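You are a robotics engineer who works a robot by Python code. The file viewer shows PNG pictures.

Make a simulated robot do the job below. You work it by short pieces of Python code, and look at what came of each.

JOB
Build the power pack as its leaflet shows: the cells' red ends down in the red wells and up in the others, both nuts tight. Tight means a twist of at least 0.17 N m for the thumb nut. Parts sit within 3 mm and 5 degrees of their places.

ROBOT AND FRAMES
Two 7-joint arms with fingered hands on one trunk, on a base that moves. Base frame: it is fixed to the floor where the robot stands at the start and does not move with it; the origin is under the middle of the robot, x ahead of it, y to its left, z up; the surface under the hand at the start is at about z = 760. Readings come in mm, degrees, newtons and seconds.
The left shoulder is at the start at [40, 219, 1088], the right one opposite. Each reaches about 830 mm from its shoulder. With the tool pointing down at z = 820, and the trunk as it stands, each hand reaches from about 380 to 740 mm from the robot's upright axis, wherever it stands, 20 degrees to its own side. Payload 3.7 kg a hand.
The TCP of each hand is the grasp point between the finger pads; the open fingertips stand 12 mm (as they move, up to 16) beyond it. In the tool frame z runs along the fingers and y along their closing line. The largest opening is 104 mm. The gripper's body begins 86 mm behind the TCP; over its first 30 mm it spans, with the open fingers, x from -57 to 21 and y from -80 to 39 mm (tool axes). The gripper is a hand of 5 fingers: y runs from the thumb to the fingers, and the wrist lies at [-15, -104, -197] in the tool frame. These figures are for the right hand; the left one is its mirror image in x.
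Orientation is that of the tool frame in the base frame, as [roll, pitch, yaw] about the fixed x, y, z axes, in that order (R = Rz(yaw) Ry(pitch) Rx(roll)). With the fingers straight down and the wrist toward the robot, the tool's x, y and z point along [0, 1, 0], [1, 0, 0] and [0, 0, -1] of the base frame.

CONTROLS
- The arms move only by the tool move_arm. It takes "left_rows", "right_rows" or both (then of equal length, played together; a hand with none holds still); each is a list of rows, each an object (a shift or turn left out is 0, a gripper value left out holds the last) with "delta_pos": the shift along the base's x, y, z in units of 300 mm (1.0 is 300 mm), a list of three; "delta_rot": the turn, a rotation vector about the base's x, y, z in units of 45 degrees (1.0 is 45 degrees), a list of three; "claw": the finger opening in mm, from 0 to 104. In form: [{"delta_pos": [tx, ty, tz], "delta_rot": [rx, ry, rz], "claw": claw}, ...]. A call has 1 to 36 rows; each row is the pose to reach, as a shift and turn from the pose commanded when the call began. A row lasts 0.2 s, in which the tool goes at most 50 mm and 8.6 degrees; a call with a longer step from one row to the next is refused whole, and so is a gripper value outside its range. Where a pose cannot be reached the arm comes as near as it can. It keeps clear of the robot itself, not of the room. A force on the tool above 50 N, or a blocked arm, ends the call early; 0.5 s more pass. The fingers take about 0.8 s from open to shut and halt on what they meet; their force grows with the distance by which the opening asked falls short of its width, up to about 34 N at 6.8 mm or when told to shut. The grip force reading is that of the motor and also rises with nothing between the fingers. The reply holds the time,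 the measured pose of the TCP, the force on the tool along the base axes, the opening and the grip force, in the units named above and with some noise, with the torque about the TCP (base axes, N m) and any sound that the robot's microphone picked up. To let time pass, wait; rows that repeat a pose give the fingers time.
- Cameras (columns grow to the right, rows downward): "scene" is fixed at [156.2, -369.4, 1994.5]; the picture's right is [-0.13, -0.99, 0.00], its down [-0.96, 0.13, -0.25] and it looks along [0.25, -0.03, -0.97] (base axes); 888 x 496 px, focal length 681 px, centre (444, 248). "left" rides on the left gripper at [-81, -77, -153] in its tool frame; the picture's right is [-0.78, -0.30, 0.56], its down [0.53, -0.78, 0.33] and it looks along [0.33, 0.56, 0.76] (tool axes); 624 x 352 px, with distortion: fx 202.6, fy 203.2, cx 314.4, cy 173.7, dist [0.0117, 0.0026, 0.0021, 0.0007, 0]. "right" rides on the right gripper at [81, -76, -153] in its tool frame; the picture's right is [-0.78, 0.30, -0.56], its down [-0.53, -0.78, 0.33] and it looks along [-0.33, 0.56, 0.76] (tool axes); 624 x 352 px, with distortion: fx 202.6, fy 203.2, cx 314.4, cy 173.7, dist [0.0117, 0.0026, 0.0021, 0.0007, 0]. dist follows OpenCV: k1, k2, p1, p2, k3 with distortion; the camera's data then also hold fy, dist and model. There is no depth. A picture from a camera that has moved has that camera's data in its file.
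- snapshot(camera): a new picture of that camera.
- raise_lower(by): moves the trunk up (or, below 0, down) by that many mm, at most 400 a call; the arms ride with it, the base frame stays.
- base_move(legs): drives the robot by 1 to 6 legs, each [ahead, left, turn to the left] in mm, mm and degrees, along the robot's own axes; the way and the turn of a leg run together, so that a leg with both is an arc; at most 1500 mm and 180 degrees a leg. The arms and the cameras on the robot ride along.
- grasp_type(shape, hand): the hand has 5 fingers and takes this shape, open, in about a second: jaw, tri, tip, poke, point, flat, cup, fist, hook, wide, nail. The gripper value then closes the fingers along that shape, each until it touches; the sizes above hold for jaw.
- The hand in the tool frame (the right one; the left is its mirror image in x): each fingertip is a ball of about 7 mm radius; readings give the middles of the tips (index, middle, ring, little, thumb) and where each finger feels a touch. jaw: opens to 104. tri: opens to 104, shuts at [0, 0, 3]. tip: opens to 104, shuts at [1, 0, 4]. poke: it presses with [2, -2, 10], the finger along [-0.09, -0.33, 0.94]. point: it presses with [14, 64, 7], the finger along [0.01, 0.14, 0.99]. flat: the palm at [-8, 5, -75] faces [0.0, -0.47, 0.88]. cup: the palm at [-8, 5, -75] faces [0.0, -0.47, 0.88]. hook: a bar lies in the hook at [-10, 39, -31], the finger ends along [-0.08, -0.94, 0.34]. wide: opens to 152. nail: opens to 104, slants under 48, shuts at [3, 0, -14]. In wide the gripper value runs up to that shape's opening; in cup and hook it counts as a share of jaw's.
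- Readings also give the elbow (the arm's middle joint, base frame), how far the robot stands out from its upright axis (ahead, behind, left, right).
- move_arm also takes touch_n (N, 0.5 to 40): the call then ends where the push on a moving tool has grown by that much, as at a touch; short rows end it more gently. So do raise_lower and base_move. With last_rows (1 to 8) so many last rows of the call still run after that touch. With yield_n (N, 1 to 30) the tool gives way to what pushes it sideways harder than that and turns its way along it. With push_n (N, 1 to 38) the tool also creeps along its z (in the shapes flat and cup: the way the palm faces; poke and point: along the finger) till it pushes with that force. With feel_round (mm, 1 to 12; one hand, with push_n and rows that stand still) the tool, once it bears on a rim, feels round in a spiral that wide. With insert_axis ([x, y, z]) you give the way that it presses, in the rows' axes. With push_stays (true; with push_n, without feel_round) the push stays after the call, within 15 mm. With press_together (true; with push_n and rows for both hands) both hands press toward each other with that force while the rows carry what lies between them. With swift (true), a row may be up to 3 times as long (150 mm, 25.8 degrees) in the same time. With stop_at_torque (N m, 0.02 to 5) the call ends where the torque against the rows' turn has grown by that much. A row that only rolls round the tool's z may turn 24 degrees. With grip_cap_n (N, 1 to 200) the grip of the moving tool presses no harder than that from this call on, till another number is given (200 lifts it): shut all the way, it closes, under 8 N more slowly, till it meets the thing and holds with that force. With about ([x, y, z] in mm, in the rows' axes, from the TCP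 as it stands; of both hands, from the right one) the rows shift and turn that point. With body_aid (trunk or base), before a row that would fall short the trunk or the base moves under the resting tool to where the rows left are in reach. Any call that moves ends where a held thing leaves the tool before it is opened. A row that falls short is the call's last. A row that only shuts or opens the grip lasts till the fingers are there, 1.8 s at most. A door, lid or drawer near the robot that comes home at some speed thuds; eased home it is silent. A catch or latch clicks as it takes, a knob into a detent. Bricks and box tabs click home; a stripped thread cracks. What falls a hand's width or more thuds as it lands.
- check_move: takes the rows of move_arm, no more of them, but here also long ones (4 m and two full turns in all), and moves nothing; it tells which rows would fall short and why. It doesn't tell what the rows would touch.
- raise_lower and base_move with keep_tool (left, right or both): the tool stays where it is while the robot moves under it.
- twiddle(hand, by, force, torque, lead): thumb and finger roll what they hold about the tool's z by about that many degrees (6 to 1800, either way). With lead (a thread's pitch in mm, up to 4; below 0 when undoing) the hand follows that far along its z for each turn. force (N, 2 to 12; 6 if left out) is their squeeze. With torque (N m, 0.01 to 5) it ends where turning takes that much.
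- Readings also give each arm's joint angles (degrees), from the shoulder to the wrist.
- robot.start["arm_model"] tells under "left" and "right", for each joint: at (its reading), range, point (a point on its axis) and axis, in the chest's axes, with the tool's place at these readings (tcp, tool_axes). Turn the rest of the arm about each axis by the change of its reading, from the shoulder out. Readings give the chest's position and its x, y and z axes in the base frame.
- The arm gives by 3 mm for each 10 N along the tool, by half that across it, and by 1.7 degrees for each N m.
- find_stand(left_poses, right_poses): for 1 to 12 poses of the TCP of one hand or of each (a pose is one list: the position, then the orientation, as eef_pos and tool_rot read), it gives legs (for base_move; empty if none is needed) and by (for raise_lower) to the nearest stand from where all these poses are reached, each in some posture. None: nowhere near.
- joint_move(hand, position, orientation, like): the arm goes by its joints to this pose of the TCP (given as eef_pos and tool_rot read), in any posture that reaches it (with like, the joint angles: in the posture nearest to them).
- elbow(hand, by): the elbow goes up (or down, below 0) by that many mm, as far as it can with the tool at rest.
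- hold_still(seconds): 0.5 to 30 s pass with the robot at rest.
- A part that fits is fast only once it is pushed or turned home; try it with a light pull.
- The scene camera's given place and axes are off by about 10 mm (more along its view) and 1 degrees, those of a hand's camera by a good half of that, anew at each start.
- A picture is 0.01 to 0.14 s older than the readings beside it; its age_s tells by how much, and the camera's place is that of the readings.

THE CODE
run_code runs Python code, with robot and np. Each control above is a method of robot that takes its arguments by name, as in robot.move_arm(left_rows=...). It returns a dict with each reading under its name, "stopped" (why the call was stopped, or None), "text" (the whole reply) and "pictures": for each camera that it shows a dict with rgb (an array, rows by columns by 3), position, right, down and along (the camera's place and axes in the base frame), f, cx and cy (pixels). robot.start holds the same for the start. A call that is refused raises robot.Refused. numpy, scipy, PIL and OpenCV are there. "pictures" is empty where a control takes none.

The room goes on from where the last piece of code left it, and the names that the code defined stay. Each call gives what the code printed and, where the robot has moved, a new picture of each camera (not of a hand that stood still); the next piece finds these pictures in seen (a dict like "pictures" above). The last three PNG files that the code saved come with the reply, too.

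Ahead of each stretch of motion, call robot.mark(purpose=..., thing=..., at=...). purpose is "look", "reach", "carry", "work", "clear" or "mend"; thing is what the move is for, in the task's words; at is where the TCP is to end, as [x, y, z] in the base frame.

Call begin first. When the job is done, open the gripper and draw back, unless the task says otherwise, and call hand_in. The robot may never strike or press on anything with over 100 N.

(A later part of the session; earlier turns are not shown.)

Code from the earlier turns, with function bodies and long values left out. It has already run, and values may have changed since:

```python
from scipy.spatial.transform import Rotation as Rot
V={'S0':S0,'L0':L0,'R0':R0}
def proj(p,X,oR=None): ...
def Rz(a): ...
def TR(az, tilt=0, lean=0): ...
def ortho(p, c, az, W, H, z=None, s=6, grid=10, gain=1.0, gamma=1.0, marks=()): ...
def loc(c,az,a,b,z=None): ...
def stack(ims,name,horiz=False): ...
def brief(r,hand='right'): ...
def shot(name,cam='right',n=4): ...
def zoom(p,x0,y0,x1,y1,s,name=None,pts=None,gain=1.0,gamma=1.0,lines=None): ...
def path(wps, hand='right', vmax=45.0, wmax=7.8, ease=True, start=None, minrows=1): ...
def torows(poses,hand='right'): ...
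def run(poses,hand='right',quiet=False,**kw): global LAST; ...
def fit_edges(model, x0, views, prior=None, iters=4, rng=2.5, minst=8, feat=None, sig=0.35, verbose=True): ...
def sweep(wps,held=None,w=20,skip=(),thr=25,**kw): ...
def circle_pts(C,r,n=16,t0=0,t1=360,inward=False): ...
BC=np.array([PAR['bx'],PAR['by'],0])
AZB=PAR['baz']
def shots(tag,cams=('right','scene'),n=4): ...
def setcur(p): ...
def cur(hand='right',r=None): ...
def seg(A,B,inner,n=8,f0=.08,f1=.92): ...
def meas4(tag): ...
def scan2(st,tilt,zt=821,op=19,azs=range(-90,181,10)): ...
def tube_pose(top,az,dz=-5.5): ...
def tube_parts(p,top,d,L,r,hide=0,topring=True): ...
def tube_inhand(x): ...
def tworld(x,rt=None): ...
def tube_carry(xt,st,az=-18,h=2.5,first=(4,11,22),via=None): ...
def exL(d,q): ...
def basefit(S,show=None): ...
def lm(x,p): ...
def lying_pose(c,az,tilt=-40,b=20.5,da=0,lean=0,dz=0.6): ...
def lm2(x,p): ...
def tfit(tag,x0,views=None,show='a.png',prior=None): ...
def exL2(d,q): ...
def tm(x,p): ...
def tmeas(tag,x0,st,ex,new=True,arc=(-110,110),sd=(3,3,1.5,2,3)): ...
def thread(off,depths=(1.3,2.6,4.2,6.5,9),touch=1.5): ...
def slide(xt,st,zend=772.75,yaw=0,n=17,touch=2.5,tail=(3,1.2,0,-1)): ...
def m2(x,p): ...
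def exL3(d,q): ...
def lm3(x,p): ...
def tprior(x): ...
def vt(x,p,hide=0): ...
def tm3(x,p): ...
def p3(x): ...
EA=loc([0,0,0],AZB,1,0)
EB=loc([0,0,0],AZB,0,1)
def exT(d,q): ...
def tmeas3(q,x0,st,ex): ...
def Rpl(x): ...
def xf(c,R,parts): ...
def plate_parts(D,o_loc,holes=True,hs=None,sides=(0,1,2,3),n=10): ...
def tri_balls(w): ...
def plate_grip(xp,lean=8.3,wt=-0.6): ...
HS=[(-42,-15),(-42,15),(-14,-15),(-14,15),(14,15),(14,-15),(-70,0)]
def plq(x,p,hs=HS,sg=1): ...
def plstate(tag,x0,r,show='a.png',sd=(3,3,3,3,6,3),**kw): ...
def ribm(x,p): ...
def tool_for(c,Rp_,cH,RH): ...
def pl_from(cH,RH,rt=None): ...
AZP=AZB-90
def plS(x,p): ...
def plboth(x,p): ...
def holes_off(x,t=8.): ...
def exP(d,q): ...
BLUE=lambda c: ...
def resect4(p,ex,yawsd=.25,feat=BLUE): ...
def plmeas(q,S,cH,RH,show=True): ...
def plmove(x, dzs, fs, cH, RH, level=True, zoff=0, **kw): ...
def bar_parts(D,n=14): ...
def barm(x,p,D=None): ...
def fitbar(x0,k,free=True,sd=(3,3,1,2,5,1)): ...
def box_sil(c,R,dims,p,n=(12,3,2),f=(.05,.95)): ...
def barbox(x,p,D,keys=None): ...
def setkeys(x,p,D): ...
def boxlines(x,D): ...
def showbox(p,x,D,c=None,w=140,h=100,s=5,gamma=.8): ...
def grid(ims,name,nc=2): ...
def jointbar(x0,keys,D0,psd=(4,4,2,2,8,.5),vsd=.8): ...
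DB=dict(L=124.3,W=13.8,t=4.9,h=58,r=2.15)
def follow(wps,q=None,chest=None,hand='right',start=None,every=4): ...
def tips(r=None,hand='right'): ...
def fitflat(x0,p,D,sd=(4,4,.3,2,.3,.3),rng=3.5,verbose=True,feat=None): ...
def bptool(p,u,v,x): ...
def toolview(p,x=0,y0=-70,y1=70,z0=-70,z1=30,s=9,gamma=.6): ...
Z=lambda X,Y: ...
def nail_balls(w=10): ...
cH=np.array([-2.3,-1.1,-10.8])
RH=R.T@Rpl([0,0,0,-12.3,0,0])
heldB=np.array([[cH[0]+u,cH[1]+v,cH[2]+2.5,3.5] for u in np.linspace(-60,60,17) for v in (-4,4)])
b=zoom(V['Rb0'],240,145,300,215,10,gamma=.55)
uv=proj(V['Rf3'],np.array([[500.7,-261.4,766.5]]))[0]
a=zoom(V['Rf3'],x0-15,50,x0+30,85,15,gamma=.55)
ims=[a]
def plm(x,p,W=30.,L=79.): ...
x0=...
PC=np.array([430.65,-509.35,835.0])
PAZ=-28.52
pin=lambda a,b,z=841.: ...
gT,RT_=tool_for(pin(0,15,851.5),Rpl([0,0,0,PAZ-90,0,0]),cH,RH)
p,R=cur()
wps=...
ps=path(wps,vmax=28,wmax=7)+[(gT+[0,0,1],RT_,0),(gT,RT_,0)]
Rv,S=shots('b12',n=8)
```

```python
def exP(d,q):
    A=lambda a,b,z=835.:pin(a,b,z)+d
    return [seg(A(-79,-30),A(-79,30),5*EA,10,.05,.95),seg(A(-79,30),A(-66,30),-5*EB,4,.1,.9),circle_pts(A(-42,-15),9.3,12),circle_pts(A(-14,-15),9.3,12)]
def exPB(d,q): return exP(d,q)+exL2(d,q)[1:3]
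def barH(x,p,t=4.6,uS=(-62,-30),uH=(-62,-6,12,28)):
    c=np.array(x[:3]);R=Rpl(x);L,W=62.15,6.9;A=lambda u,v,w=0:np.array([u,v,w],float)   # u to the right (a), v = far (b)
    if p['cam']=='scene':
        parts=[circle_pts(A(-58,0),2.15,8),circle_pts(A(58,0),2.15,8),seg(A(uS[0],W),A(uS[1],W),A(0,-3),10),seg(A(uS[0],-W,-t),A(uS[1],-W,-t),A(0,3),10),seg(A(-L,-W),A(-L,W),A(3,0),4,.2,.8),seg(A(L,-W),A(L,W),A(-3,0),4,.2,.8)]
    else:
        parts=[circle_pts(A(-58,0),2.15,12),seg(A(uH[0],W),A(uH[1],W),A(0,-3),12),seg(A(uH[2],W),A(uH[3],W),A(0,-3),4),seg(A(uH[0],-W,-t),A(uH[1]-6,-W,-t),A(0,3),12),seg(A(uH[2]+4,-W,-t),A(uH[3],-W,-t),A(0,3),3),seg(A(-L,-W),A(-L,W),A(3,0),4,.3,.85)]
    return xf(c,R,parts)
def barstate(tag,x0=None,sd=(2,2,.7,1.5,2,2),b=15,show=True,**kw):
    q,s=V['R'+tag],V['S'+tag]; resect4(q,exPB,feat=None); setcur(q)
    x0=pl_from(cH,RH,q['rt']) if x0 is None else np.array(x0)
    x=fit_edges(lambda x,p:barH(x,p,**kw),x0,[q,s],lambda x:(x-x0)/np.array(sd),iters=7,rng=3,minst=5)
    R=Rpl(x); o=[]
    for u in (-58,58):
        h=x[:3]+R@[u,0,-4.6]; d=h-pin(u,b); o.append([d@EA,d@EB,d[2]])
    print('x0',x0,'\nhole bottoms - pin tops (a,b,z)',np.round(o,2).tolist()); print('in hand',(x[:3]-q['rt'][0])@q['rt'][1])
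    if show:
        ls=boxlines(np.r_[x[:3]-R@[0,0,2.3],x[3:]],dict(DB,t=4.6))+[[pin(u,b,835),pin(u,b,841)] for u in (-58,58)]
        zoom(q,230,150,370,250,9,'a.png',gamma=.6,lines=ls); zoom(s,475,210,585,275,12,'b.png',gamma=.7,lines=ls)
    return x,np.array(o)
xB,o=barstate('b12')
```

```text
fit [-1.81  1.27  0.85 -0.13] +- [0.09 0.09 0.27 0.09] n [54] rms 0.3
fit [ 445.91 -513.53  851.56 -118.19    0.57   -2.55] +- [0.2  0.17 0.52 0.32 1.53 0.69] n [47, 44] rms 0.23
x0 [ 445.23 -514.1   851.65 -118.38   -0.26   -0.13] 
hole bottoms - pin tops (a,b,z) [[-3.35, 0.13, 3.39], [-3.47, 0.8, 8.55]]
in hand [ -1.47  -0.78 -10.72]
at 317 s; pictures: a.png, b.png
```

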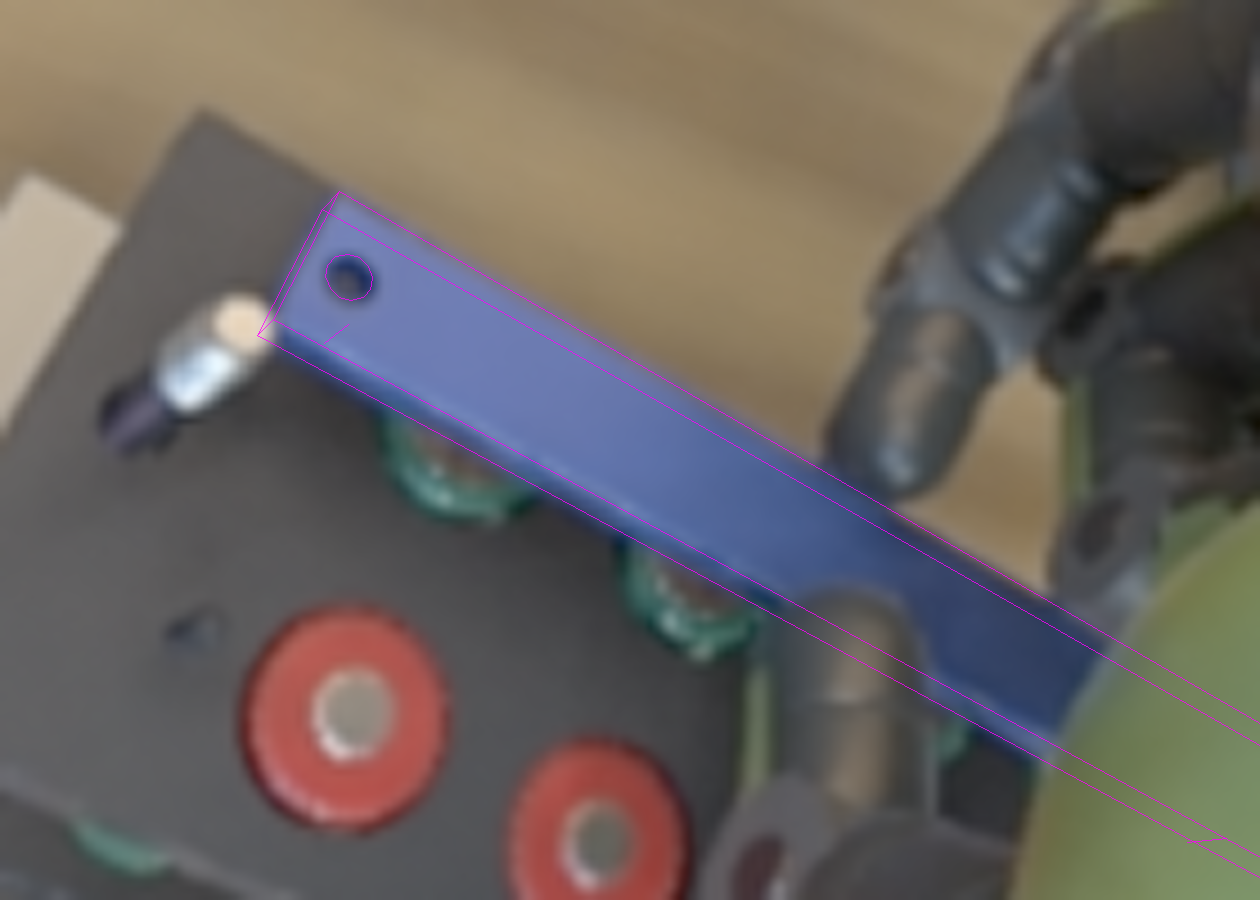

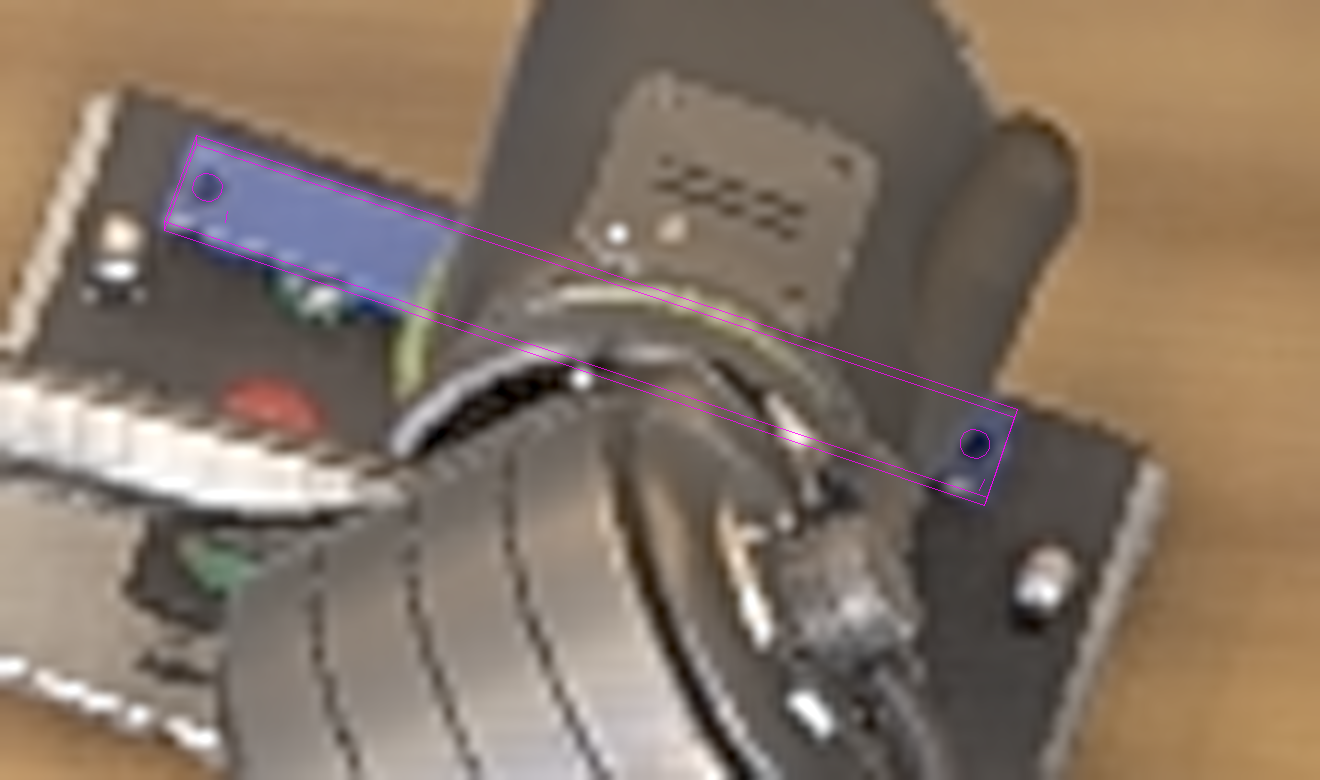

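```python
def barcorr(o,dz,dpitch=0):
    p,R=cur(); dyaw=-np.degrees((o[1,1]-o[0,1])/116); sh=-o[:,0].mean()*EA-o[:,1].mean()*EB+[0,0,dz]
    Rn=Rz(dyaw)@Rot.from_rotvec(np.radians(dpitch)*EB).as_matrix()@R; return p+R@cH+sh-Rn@cH,Rn
g,Rg=barcorr(o,-1.8); p,R=cur()
r=run([(p+(g-p)*[.7,.7,.4],Rg,0),(g,Rg,0)]); shots('b13',n=8)
q=V['Rb12']; cH=(xB[:3]-q['rt'][0])@q['rt'][1]; RH=q['rt'][1].T@Rpl(xB)
xB,o=barstate('b13',sd=(2,2,.7,1.,1.5,1.))
```

```text
t 317.2 stopped: None | pos [443.3, -516.9, 838.2] rot [-179.9, 0.1, 60.4] F [-0.2, -0.9, -0.3] T [-0.01, -0.02, 0.0] w 10.0 gf 5.7
  q [112.5, 90.3, -105.6, 106.1, 64.6, -71.0, 48.6] tips [4.1, 10.9, -13.4] [3.6, -13.8, -13.9] chest [1.6, -2.4, 1002.2]
  >> right_touch: [[0.6, 6.5, -8.9], -, -, -, [2.0, -8.0, -9.0]]
  >> right joints allow a turn about the tool's z of: [150.0, -140.0]
fit [-2.12  0.09  1.34 -0.23] +- [0.09 0.09 0.27 0.09] n [54] rms 0.31
fit [ 443.87 -516.61  849.59 -118.81    0.8    -2.96] +- [0.2  0.18 0.49 0.28 1.28 0.6 ] n [47, 44] rms 0.29
x0 [ 443.95 -516.61  849.51 -118.63    0.54   -2.54] 
hole bottoms - pin tops (a,b,z) [[0.38, 0.44, 1.0], [0.22, -0.15, 6.98]]
in hand [ -1.51  -0.85 -10.79]
at 317 s; pictures: scene, right, a.png, b.png
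```

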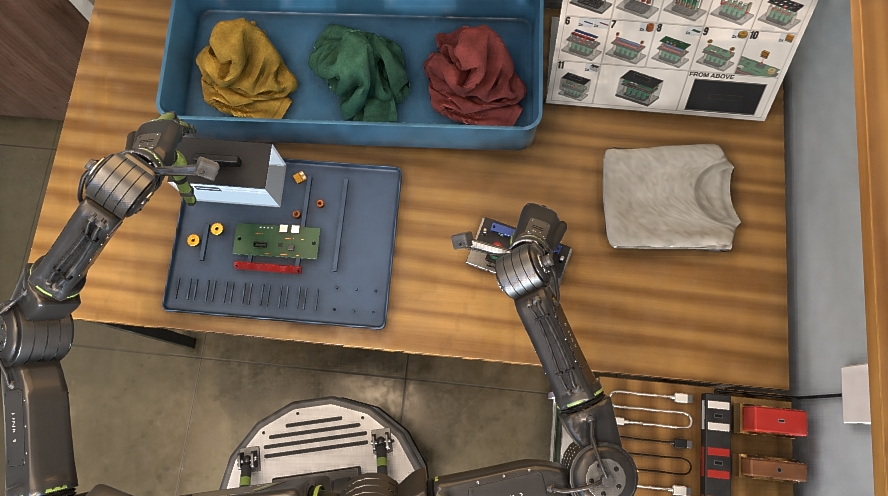

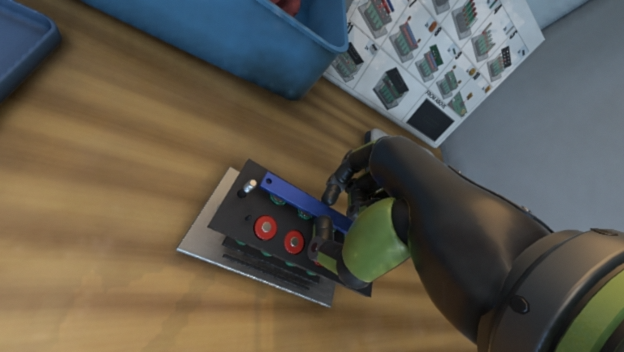

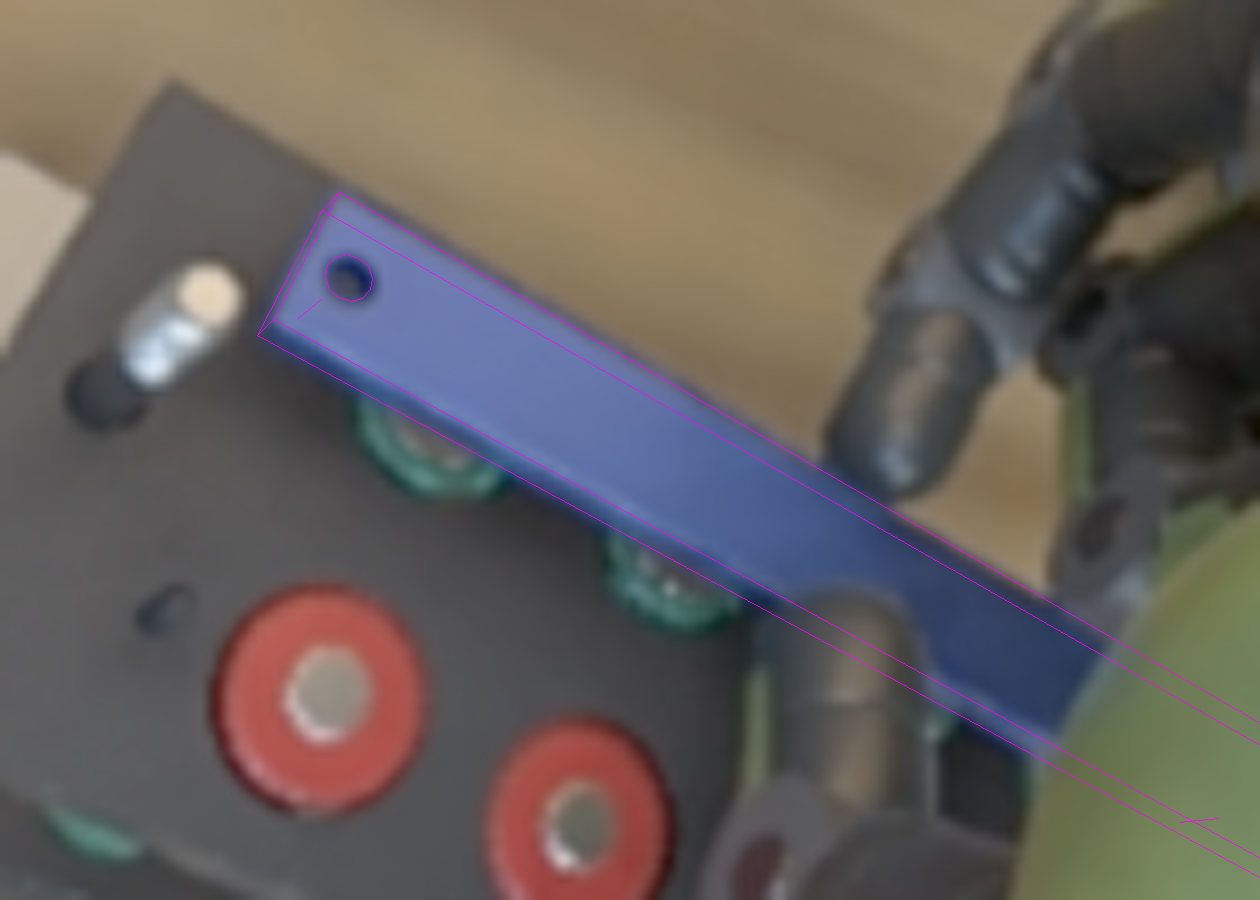

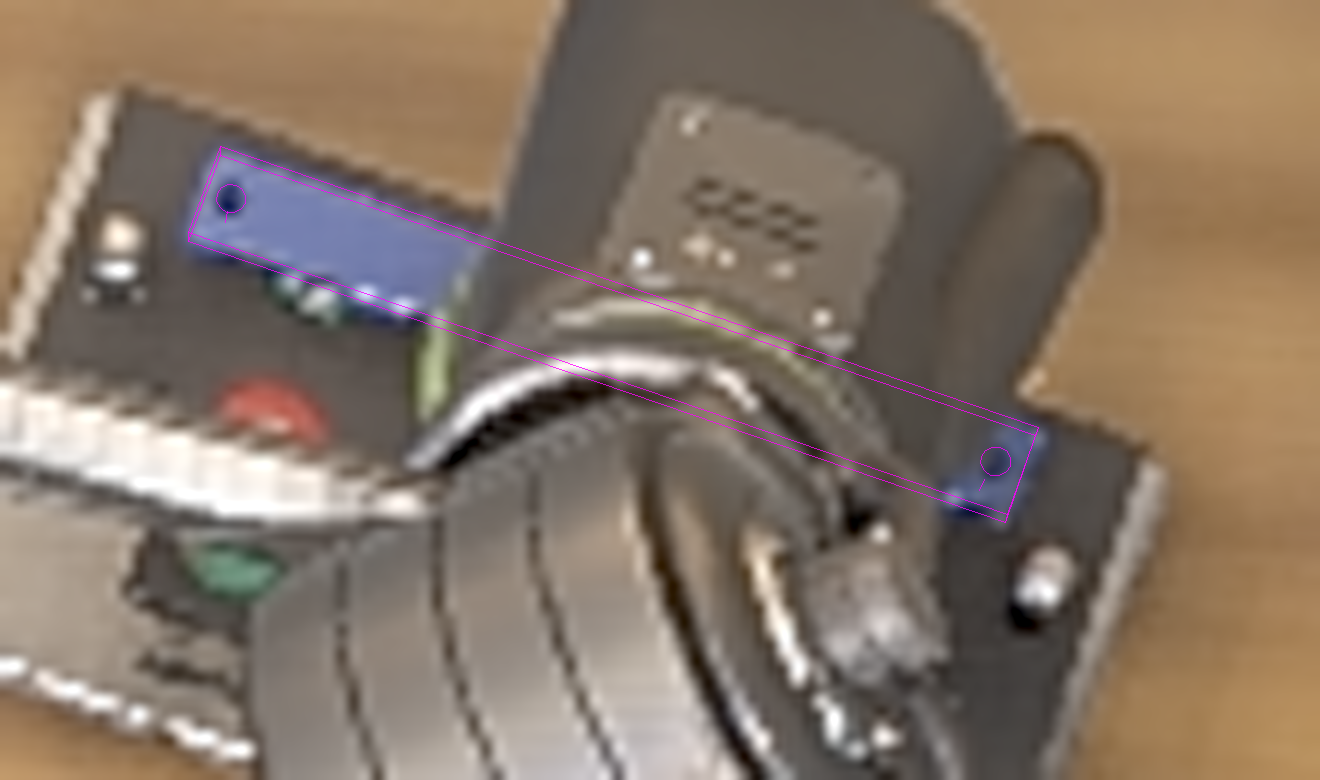

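```python
o2=o.copy(); o2[:,1]*=.8; ps=[]
for dz,dp in ((-1.2,.2),(-2.7,.6),(-4.2,1.2),(-5.7,1.8),(-7.2,2.2),(-8.7,2.2),(-10,2.2)): ps.append((*barcorr(o2,dz,dp),0))
r=run(ps,touch_n=1.5); shots('b14',n=8)
xB,o=barstate('b14',sd=(2,2,1.2,1.,1.5,2.))
```

```text
t 319.5 stopped: stopped in row 7 (right hand): the force on the tool changed by as much as was asked; the commanded pose now lies on the row's line, as far along as the tool got | pos [443.4, -514.9, 829.8] rot [-179.9, -2.2, 60.9] F [0.9, -0.1, 1.6] T [0.02, 0.0, -0.03] w 10.1 gf 6.1
  q [111.3, 91.3, -106.1, 105.8, 65.8, -67.6, 48.3] tips [4.1, 10.9, -13.4] [3.6, -13.8, -13.9] chest [1.5, -2.2, 1002.2]
  >> right_touch: [[1.3, 5.6, -9.0], -, -, -, [1.9, -6.8, -10.4]]
  >> right joints allow a turn about the tool's z of: [160.0, -140.0]
  >> stopped in row 7 (right hand): the force on the tool changed by as much as was asked; the commanded pose now lies on the row's line, as far along as the tool got
fit [-1.99  0.17  0.67 -0.13] +- [0.09 0.09 0.26 0.09] n [54] rms 0.34
fit [ 444.46 -516.07  839.52 -118.76    1.29   -0.39] +- [0.31 0.22 0.73 0.41 1.29 0.84] n [47, 43] rms 0.36
x0 [ 444.53 -515.79  839.26 -118.07    0.42   -0.23] 
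hole bottoms - pin tops (a,b,z) [[-0.66, 0.69, -6.47], [-0.66, 0.2, -5.68]]
in hand [ -1.73  -0.7  -10.99]
at 320 s; pictures: scene, right, a.png, b.png
```

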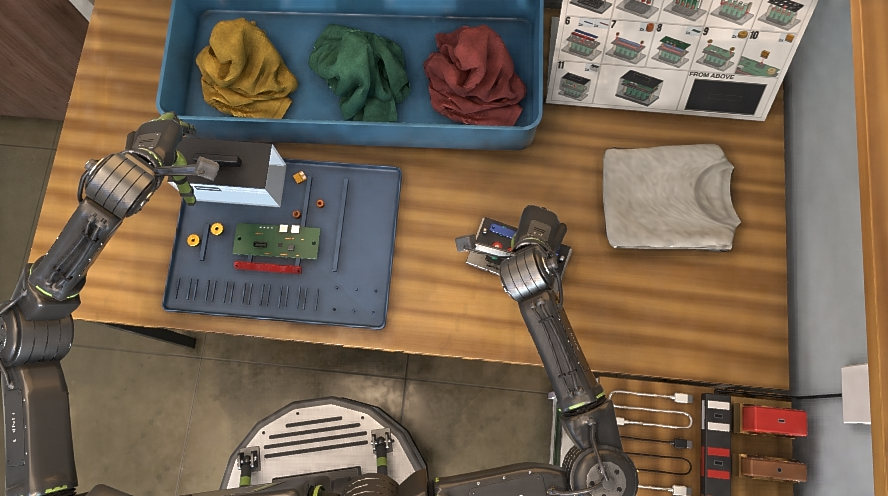

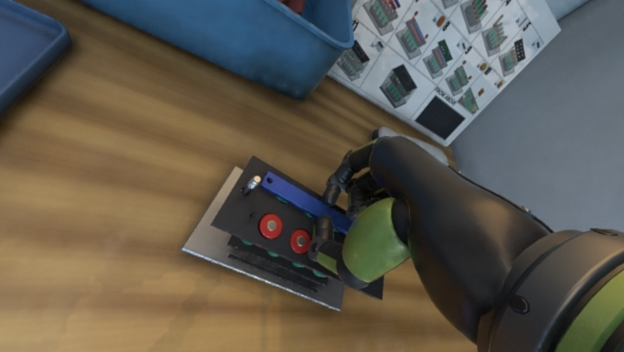

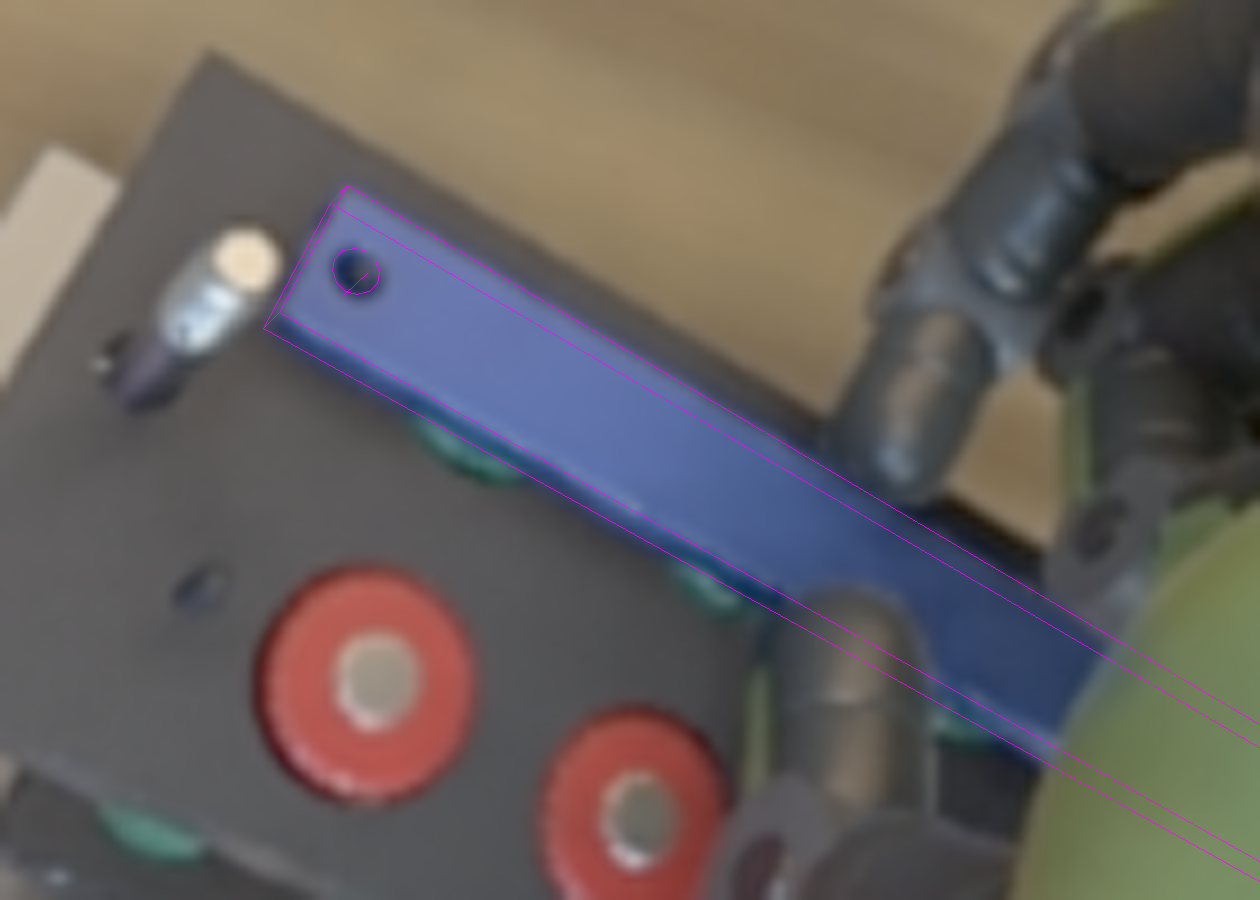

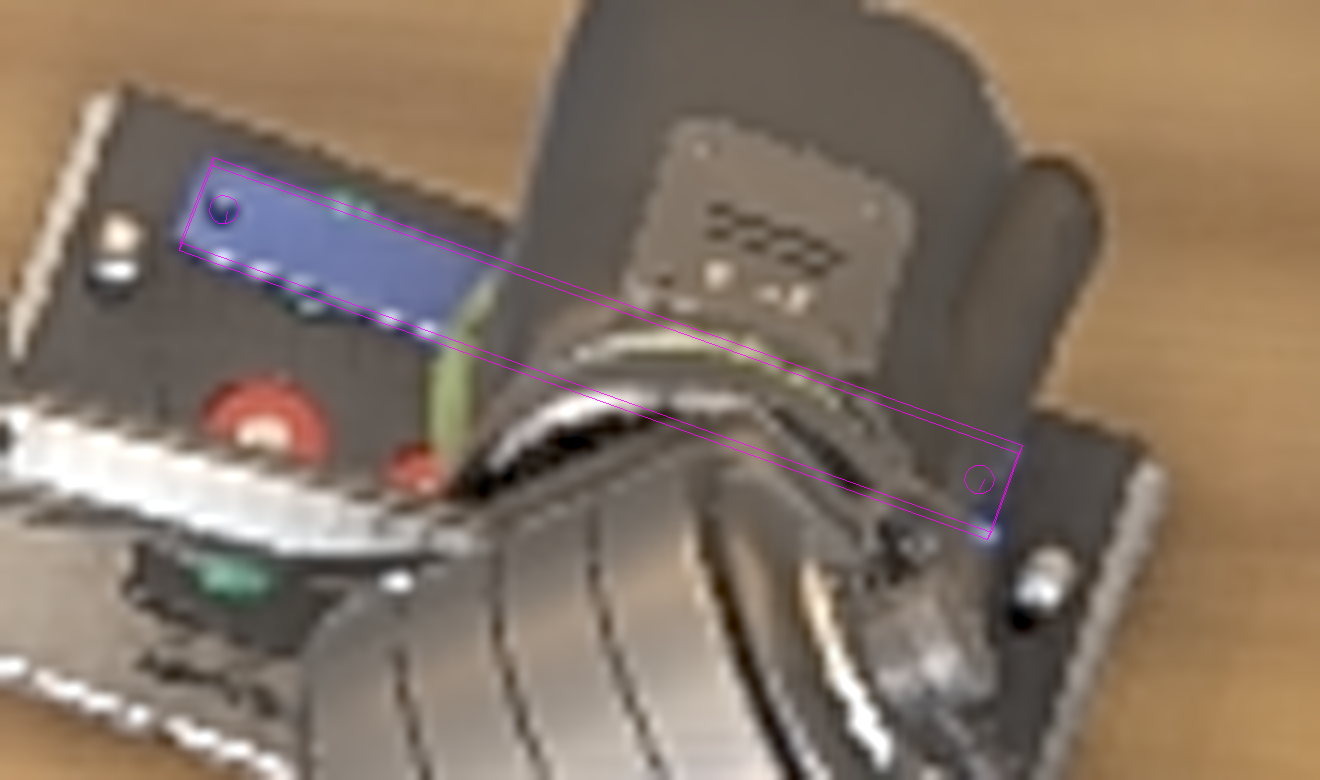

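```python
xr=np.array([474.2,-49.2,771.4,-102.78,44.4,0]); AZR=-12.78
ims=[ortho(V[k],xr[:3],AZR,170,110,z=z,s=7.5,gamma=.7) for k,z in (('Sb11',768),('Rb10',768))]
stack(ims,'a.png',False)
ims=[ortho(V[k],xr[:3],AZR,170,110,z=z,s=7.5,gamma=.7) for k,z in (('Rp1',771),('Lb0',771))]
stack(ims,'b.png',False)
```

```text
at 320 s; pictures: a.png, b.png
```

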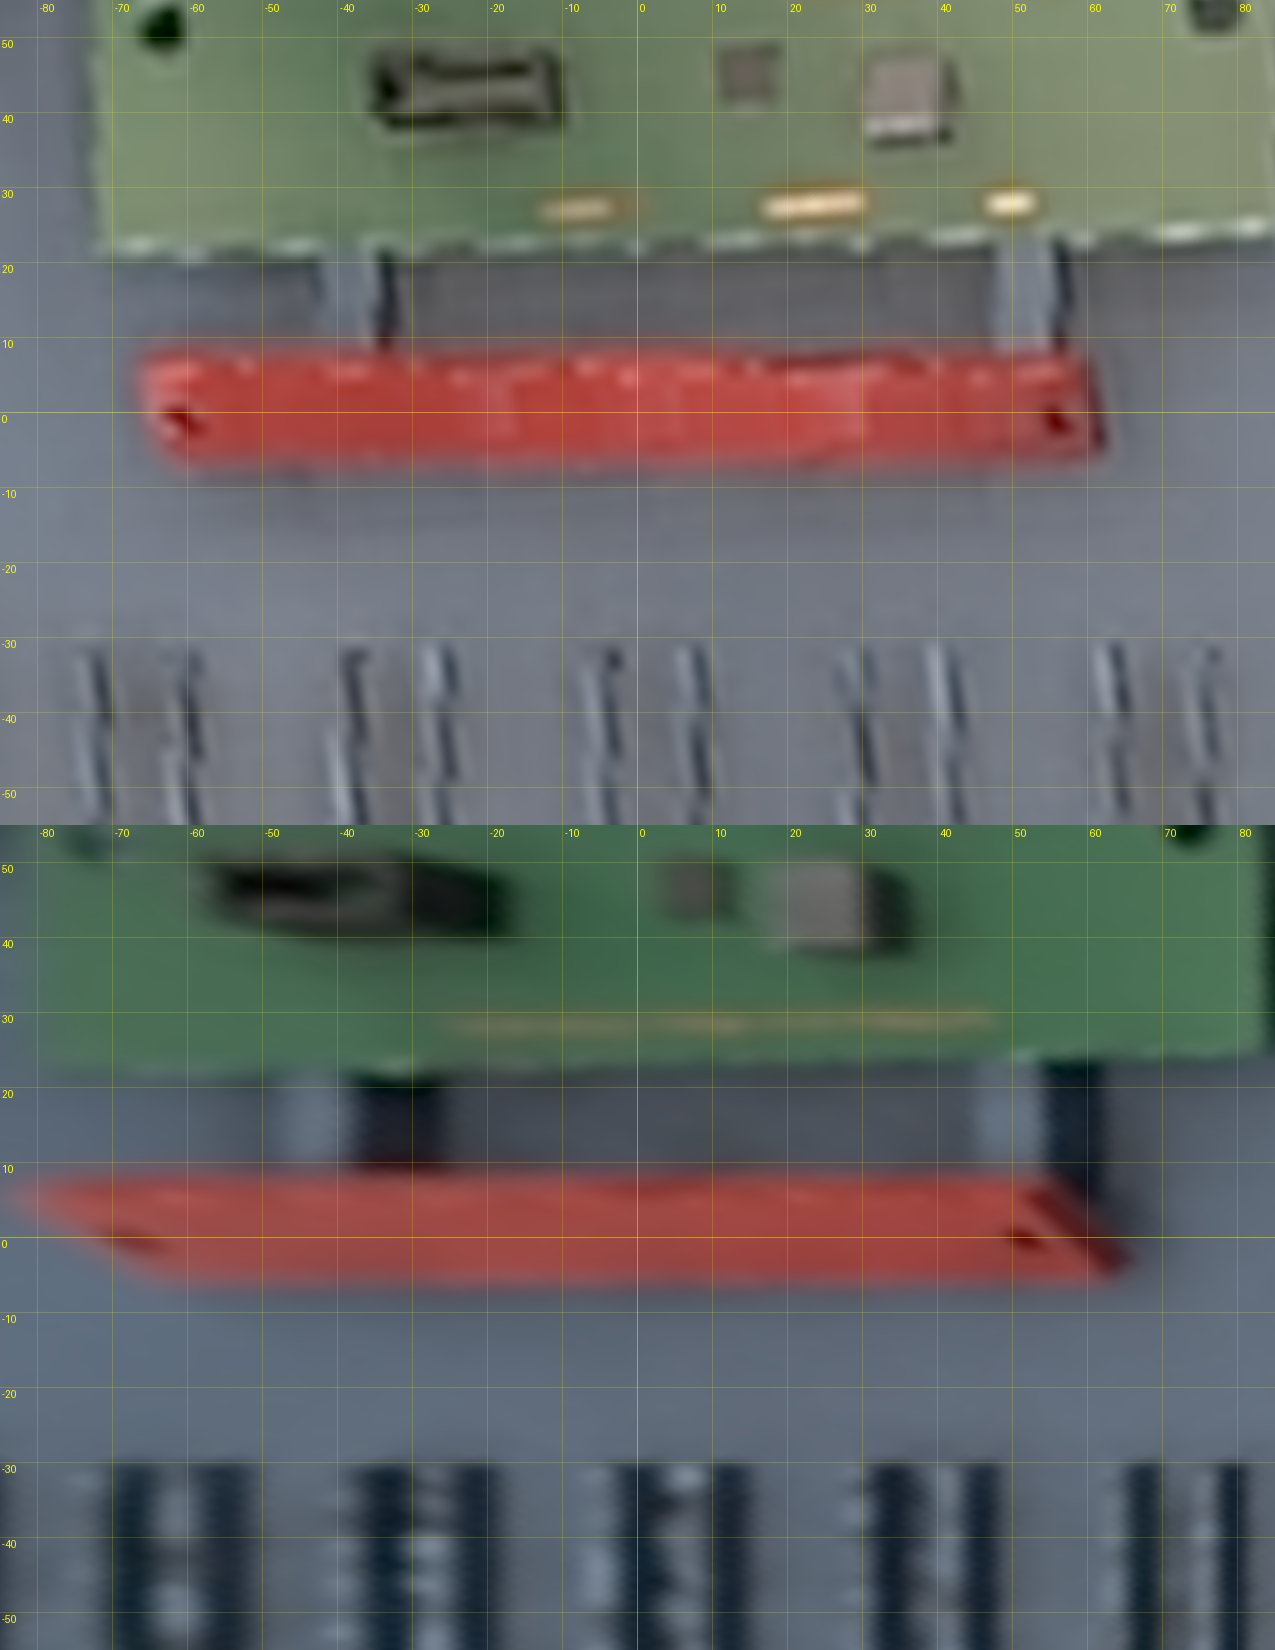

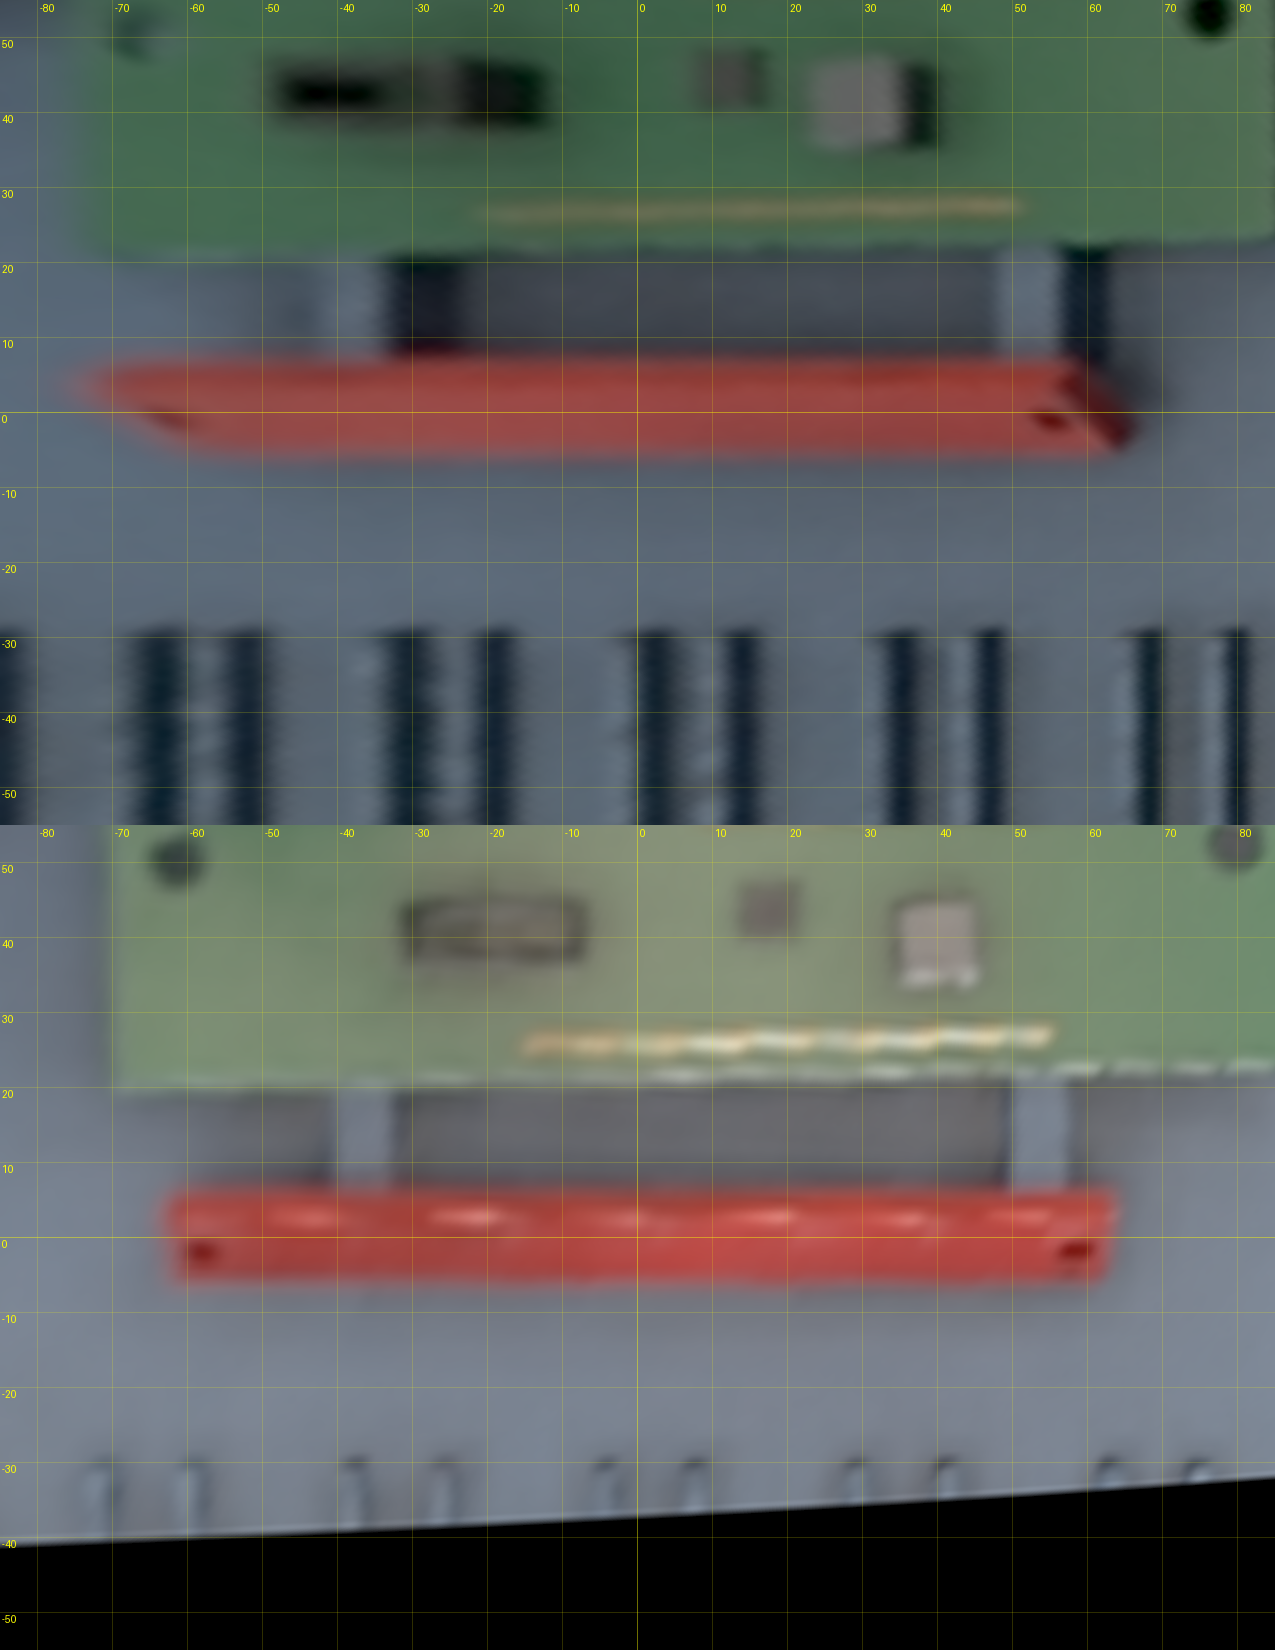

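```python
ear=loc([0,0,0],AZR,1,0); ebr=loc([0,0,0],AZR,0,1)
Dpt=loc(xr[:3],AZR,0,3.4,778.1)
Rg=TR(AZR,0,-12); idx=np.array([-.5,50.5,4.]); g=Dpt+[0,0,6.5+13]-Rg@idx; print(g)
p,R=cur(); pl,Rl=cur('left')
wps=[(p+[2,10,42],R,40),(np.array([440,-400,880.]),TR(-24,0,-3),70),(np.array([430,-130,850.]),TR(-15,0,-10),87),(g+[0,-2,10],Rg,87)]
ps=[(p,R,21),(p+[0,0,5],R,21)]+path(wps,start=(p+[0,0,5],R))+[(g+[0,0,3],Rg,87),(g,Rg,87)]
sweep([(p+[0,0,5],R,21)]+wps,w=40,skip=('tray','plate','F1','F2','F3','F4','N1','N2','N3','N4')); q=follow(wps)
PL=np.array([520,255,1030.]); RL=Rz(15)@Rl; n=len(ps); f=np.clip(np.arange(1,n+1)/(n-3),0,1); f=f*f*(3-2*f)
psL=[(pl+(PL-pl)*k,Rz(15*k)@Rl,None) for k in f]
print(n,robot.check_move(right_rows=torows(ps,'right'),left_rows=torows(psL,'left'))['text'].split('\n')[0])
```

```text
[430.26 -38.72 812.01]
clear {'studL': (22.2, 0.22)} rows 13
[ 112.   90. -105.  105.   67.  -69.   47.] err 0.0 elbow [  59. -537. 1006.] cam-forearm 109
[ 115.   83. -102.  115.   70.  -81.   57.] err 0.0 elbow [  96. -531. 1026.] cam-forearm 109
[ 114.   69. -102.  123.   73.  -86.   75.] err 0.0 elbow [ 163. -508. 1055.] cam-forearm 109
[ 111.   50. -101.  123.   76.  -87.   90.] err 0.0 elbow [ 247. -448. 1079.] cam-forearm 109
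[ 106.   29. -100.  115.   77.  -86.  100.] err 0.0 elbow [ 316. -355. 1081.] cam-forearm 109
[ 105.   24. -100.  112.   77.  -86.  102.] err 0.0 elbow [ 329. -330. 1077.] cam-forearm 109
17 every row is in reach
at 320 s; pictures: scene
```

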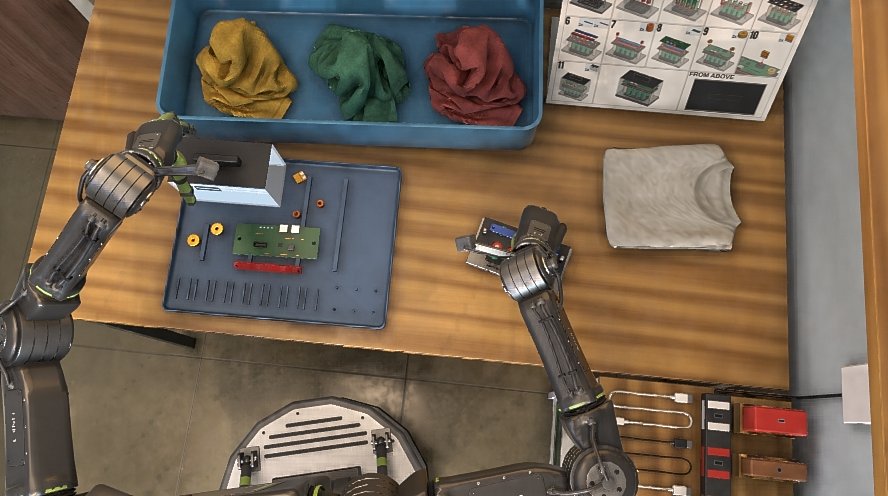

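```python
wps=[(p+[2,10,42],R,24),(np.array([440,-400,878.]),TR(-24,0,-3),40),(np.array([430,-130,850.]),TR(-15,0,-10),87),(g+[0,-2,10],Rg,87)]
ps=[(p,R,21),(p+[0,0,5],R,21)]+path(wps,start=(p+[0,0,5],R))+[(g+[0,0,3],Rg,87),(g,Rg,87)]
n=len(ps); f=np.clip(np.arange(1,n+1)/(n-3),0,1); f=f*f*(3-2*f); psL=[(pl+(PL-pl)*k,Rz(15*k)@Rl,None) for k in f]
robot.mark(purpose='reach',thing='red bus bar',at=list(map(float,g.round())))
r=robot.move_arm(right_rows=torows(ps,'right'),left_rows=torows(psL,'left')); LAST=r; brief(r)
Rv,S=shots('r1',n=6); ti,tt=tips(); setkeys(xr,Rv,DB)
def barL(x,p,D=DB,umax=5):
    X,I,T=barbox(x,p,D); k=((X-np.array(x[:3]))@Rpl(x)[:,0])<umax; return X[k],I[k],T[k]
xm=fit_edges(barL,xr,[Rv],lambda x:(x-xr)/np.array([3,3,.4,1,1,.3]),iters=7,rng=3.5,minst=5)
print('index rel',(ti-xm[:3])@ear,(ti-xm[:3])@ebr,ti[2])
zoom(Rv,200,120,420,280,6,'a.png',gamma=.7,pts={'i':ti},lines=boxlines(xm,DB)); zoom(S,455,200,595,305,9,'b.png',gamma=.7)
```

```text
t 324.0 stopped: None | pos [425.7, -41.1, 813.8] rot [-168.1, -0.2, 76.5] F [-0.2, -0.2, -0.6] T [-0.04, 0.02, 0.03] w 86.6 gf 0.0
  q [104.1, 24.1, -100.3, 113.8, 75.4, -86.2, 103.9] tips [-0.1, 50.4, 4.0] [0.4, -50.8, 3.1] chest [0.8, 1.2, 1002.4]
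  >> left joints allow a turn about the tool's z of: [120.0, -100.0]
  >> right joints allow a turn about the tool's z of: [120.0, -230.0]
fit [ 472.75  -49.86  771.4  -102.57   44.35    0.03] +- [0.23 0.17 0.39 0.27 0.98 0.3 ] n [31] rms 0.13
index rel 1.9122589108998644 1.0132859367255274 799.9650546583176
at 324 s; pictures: scene, right, left, a.png, b.png
```

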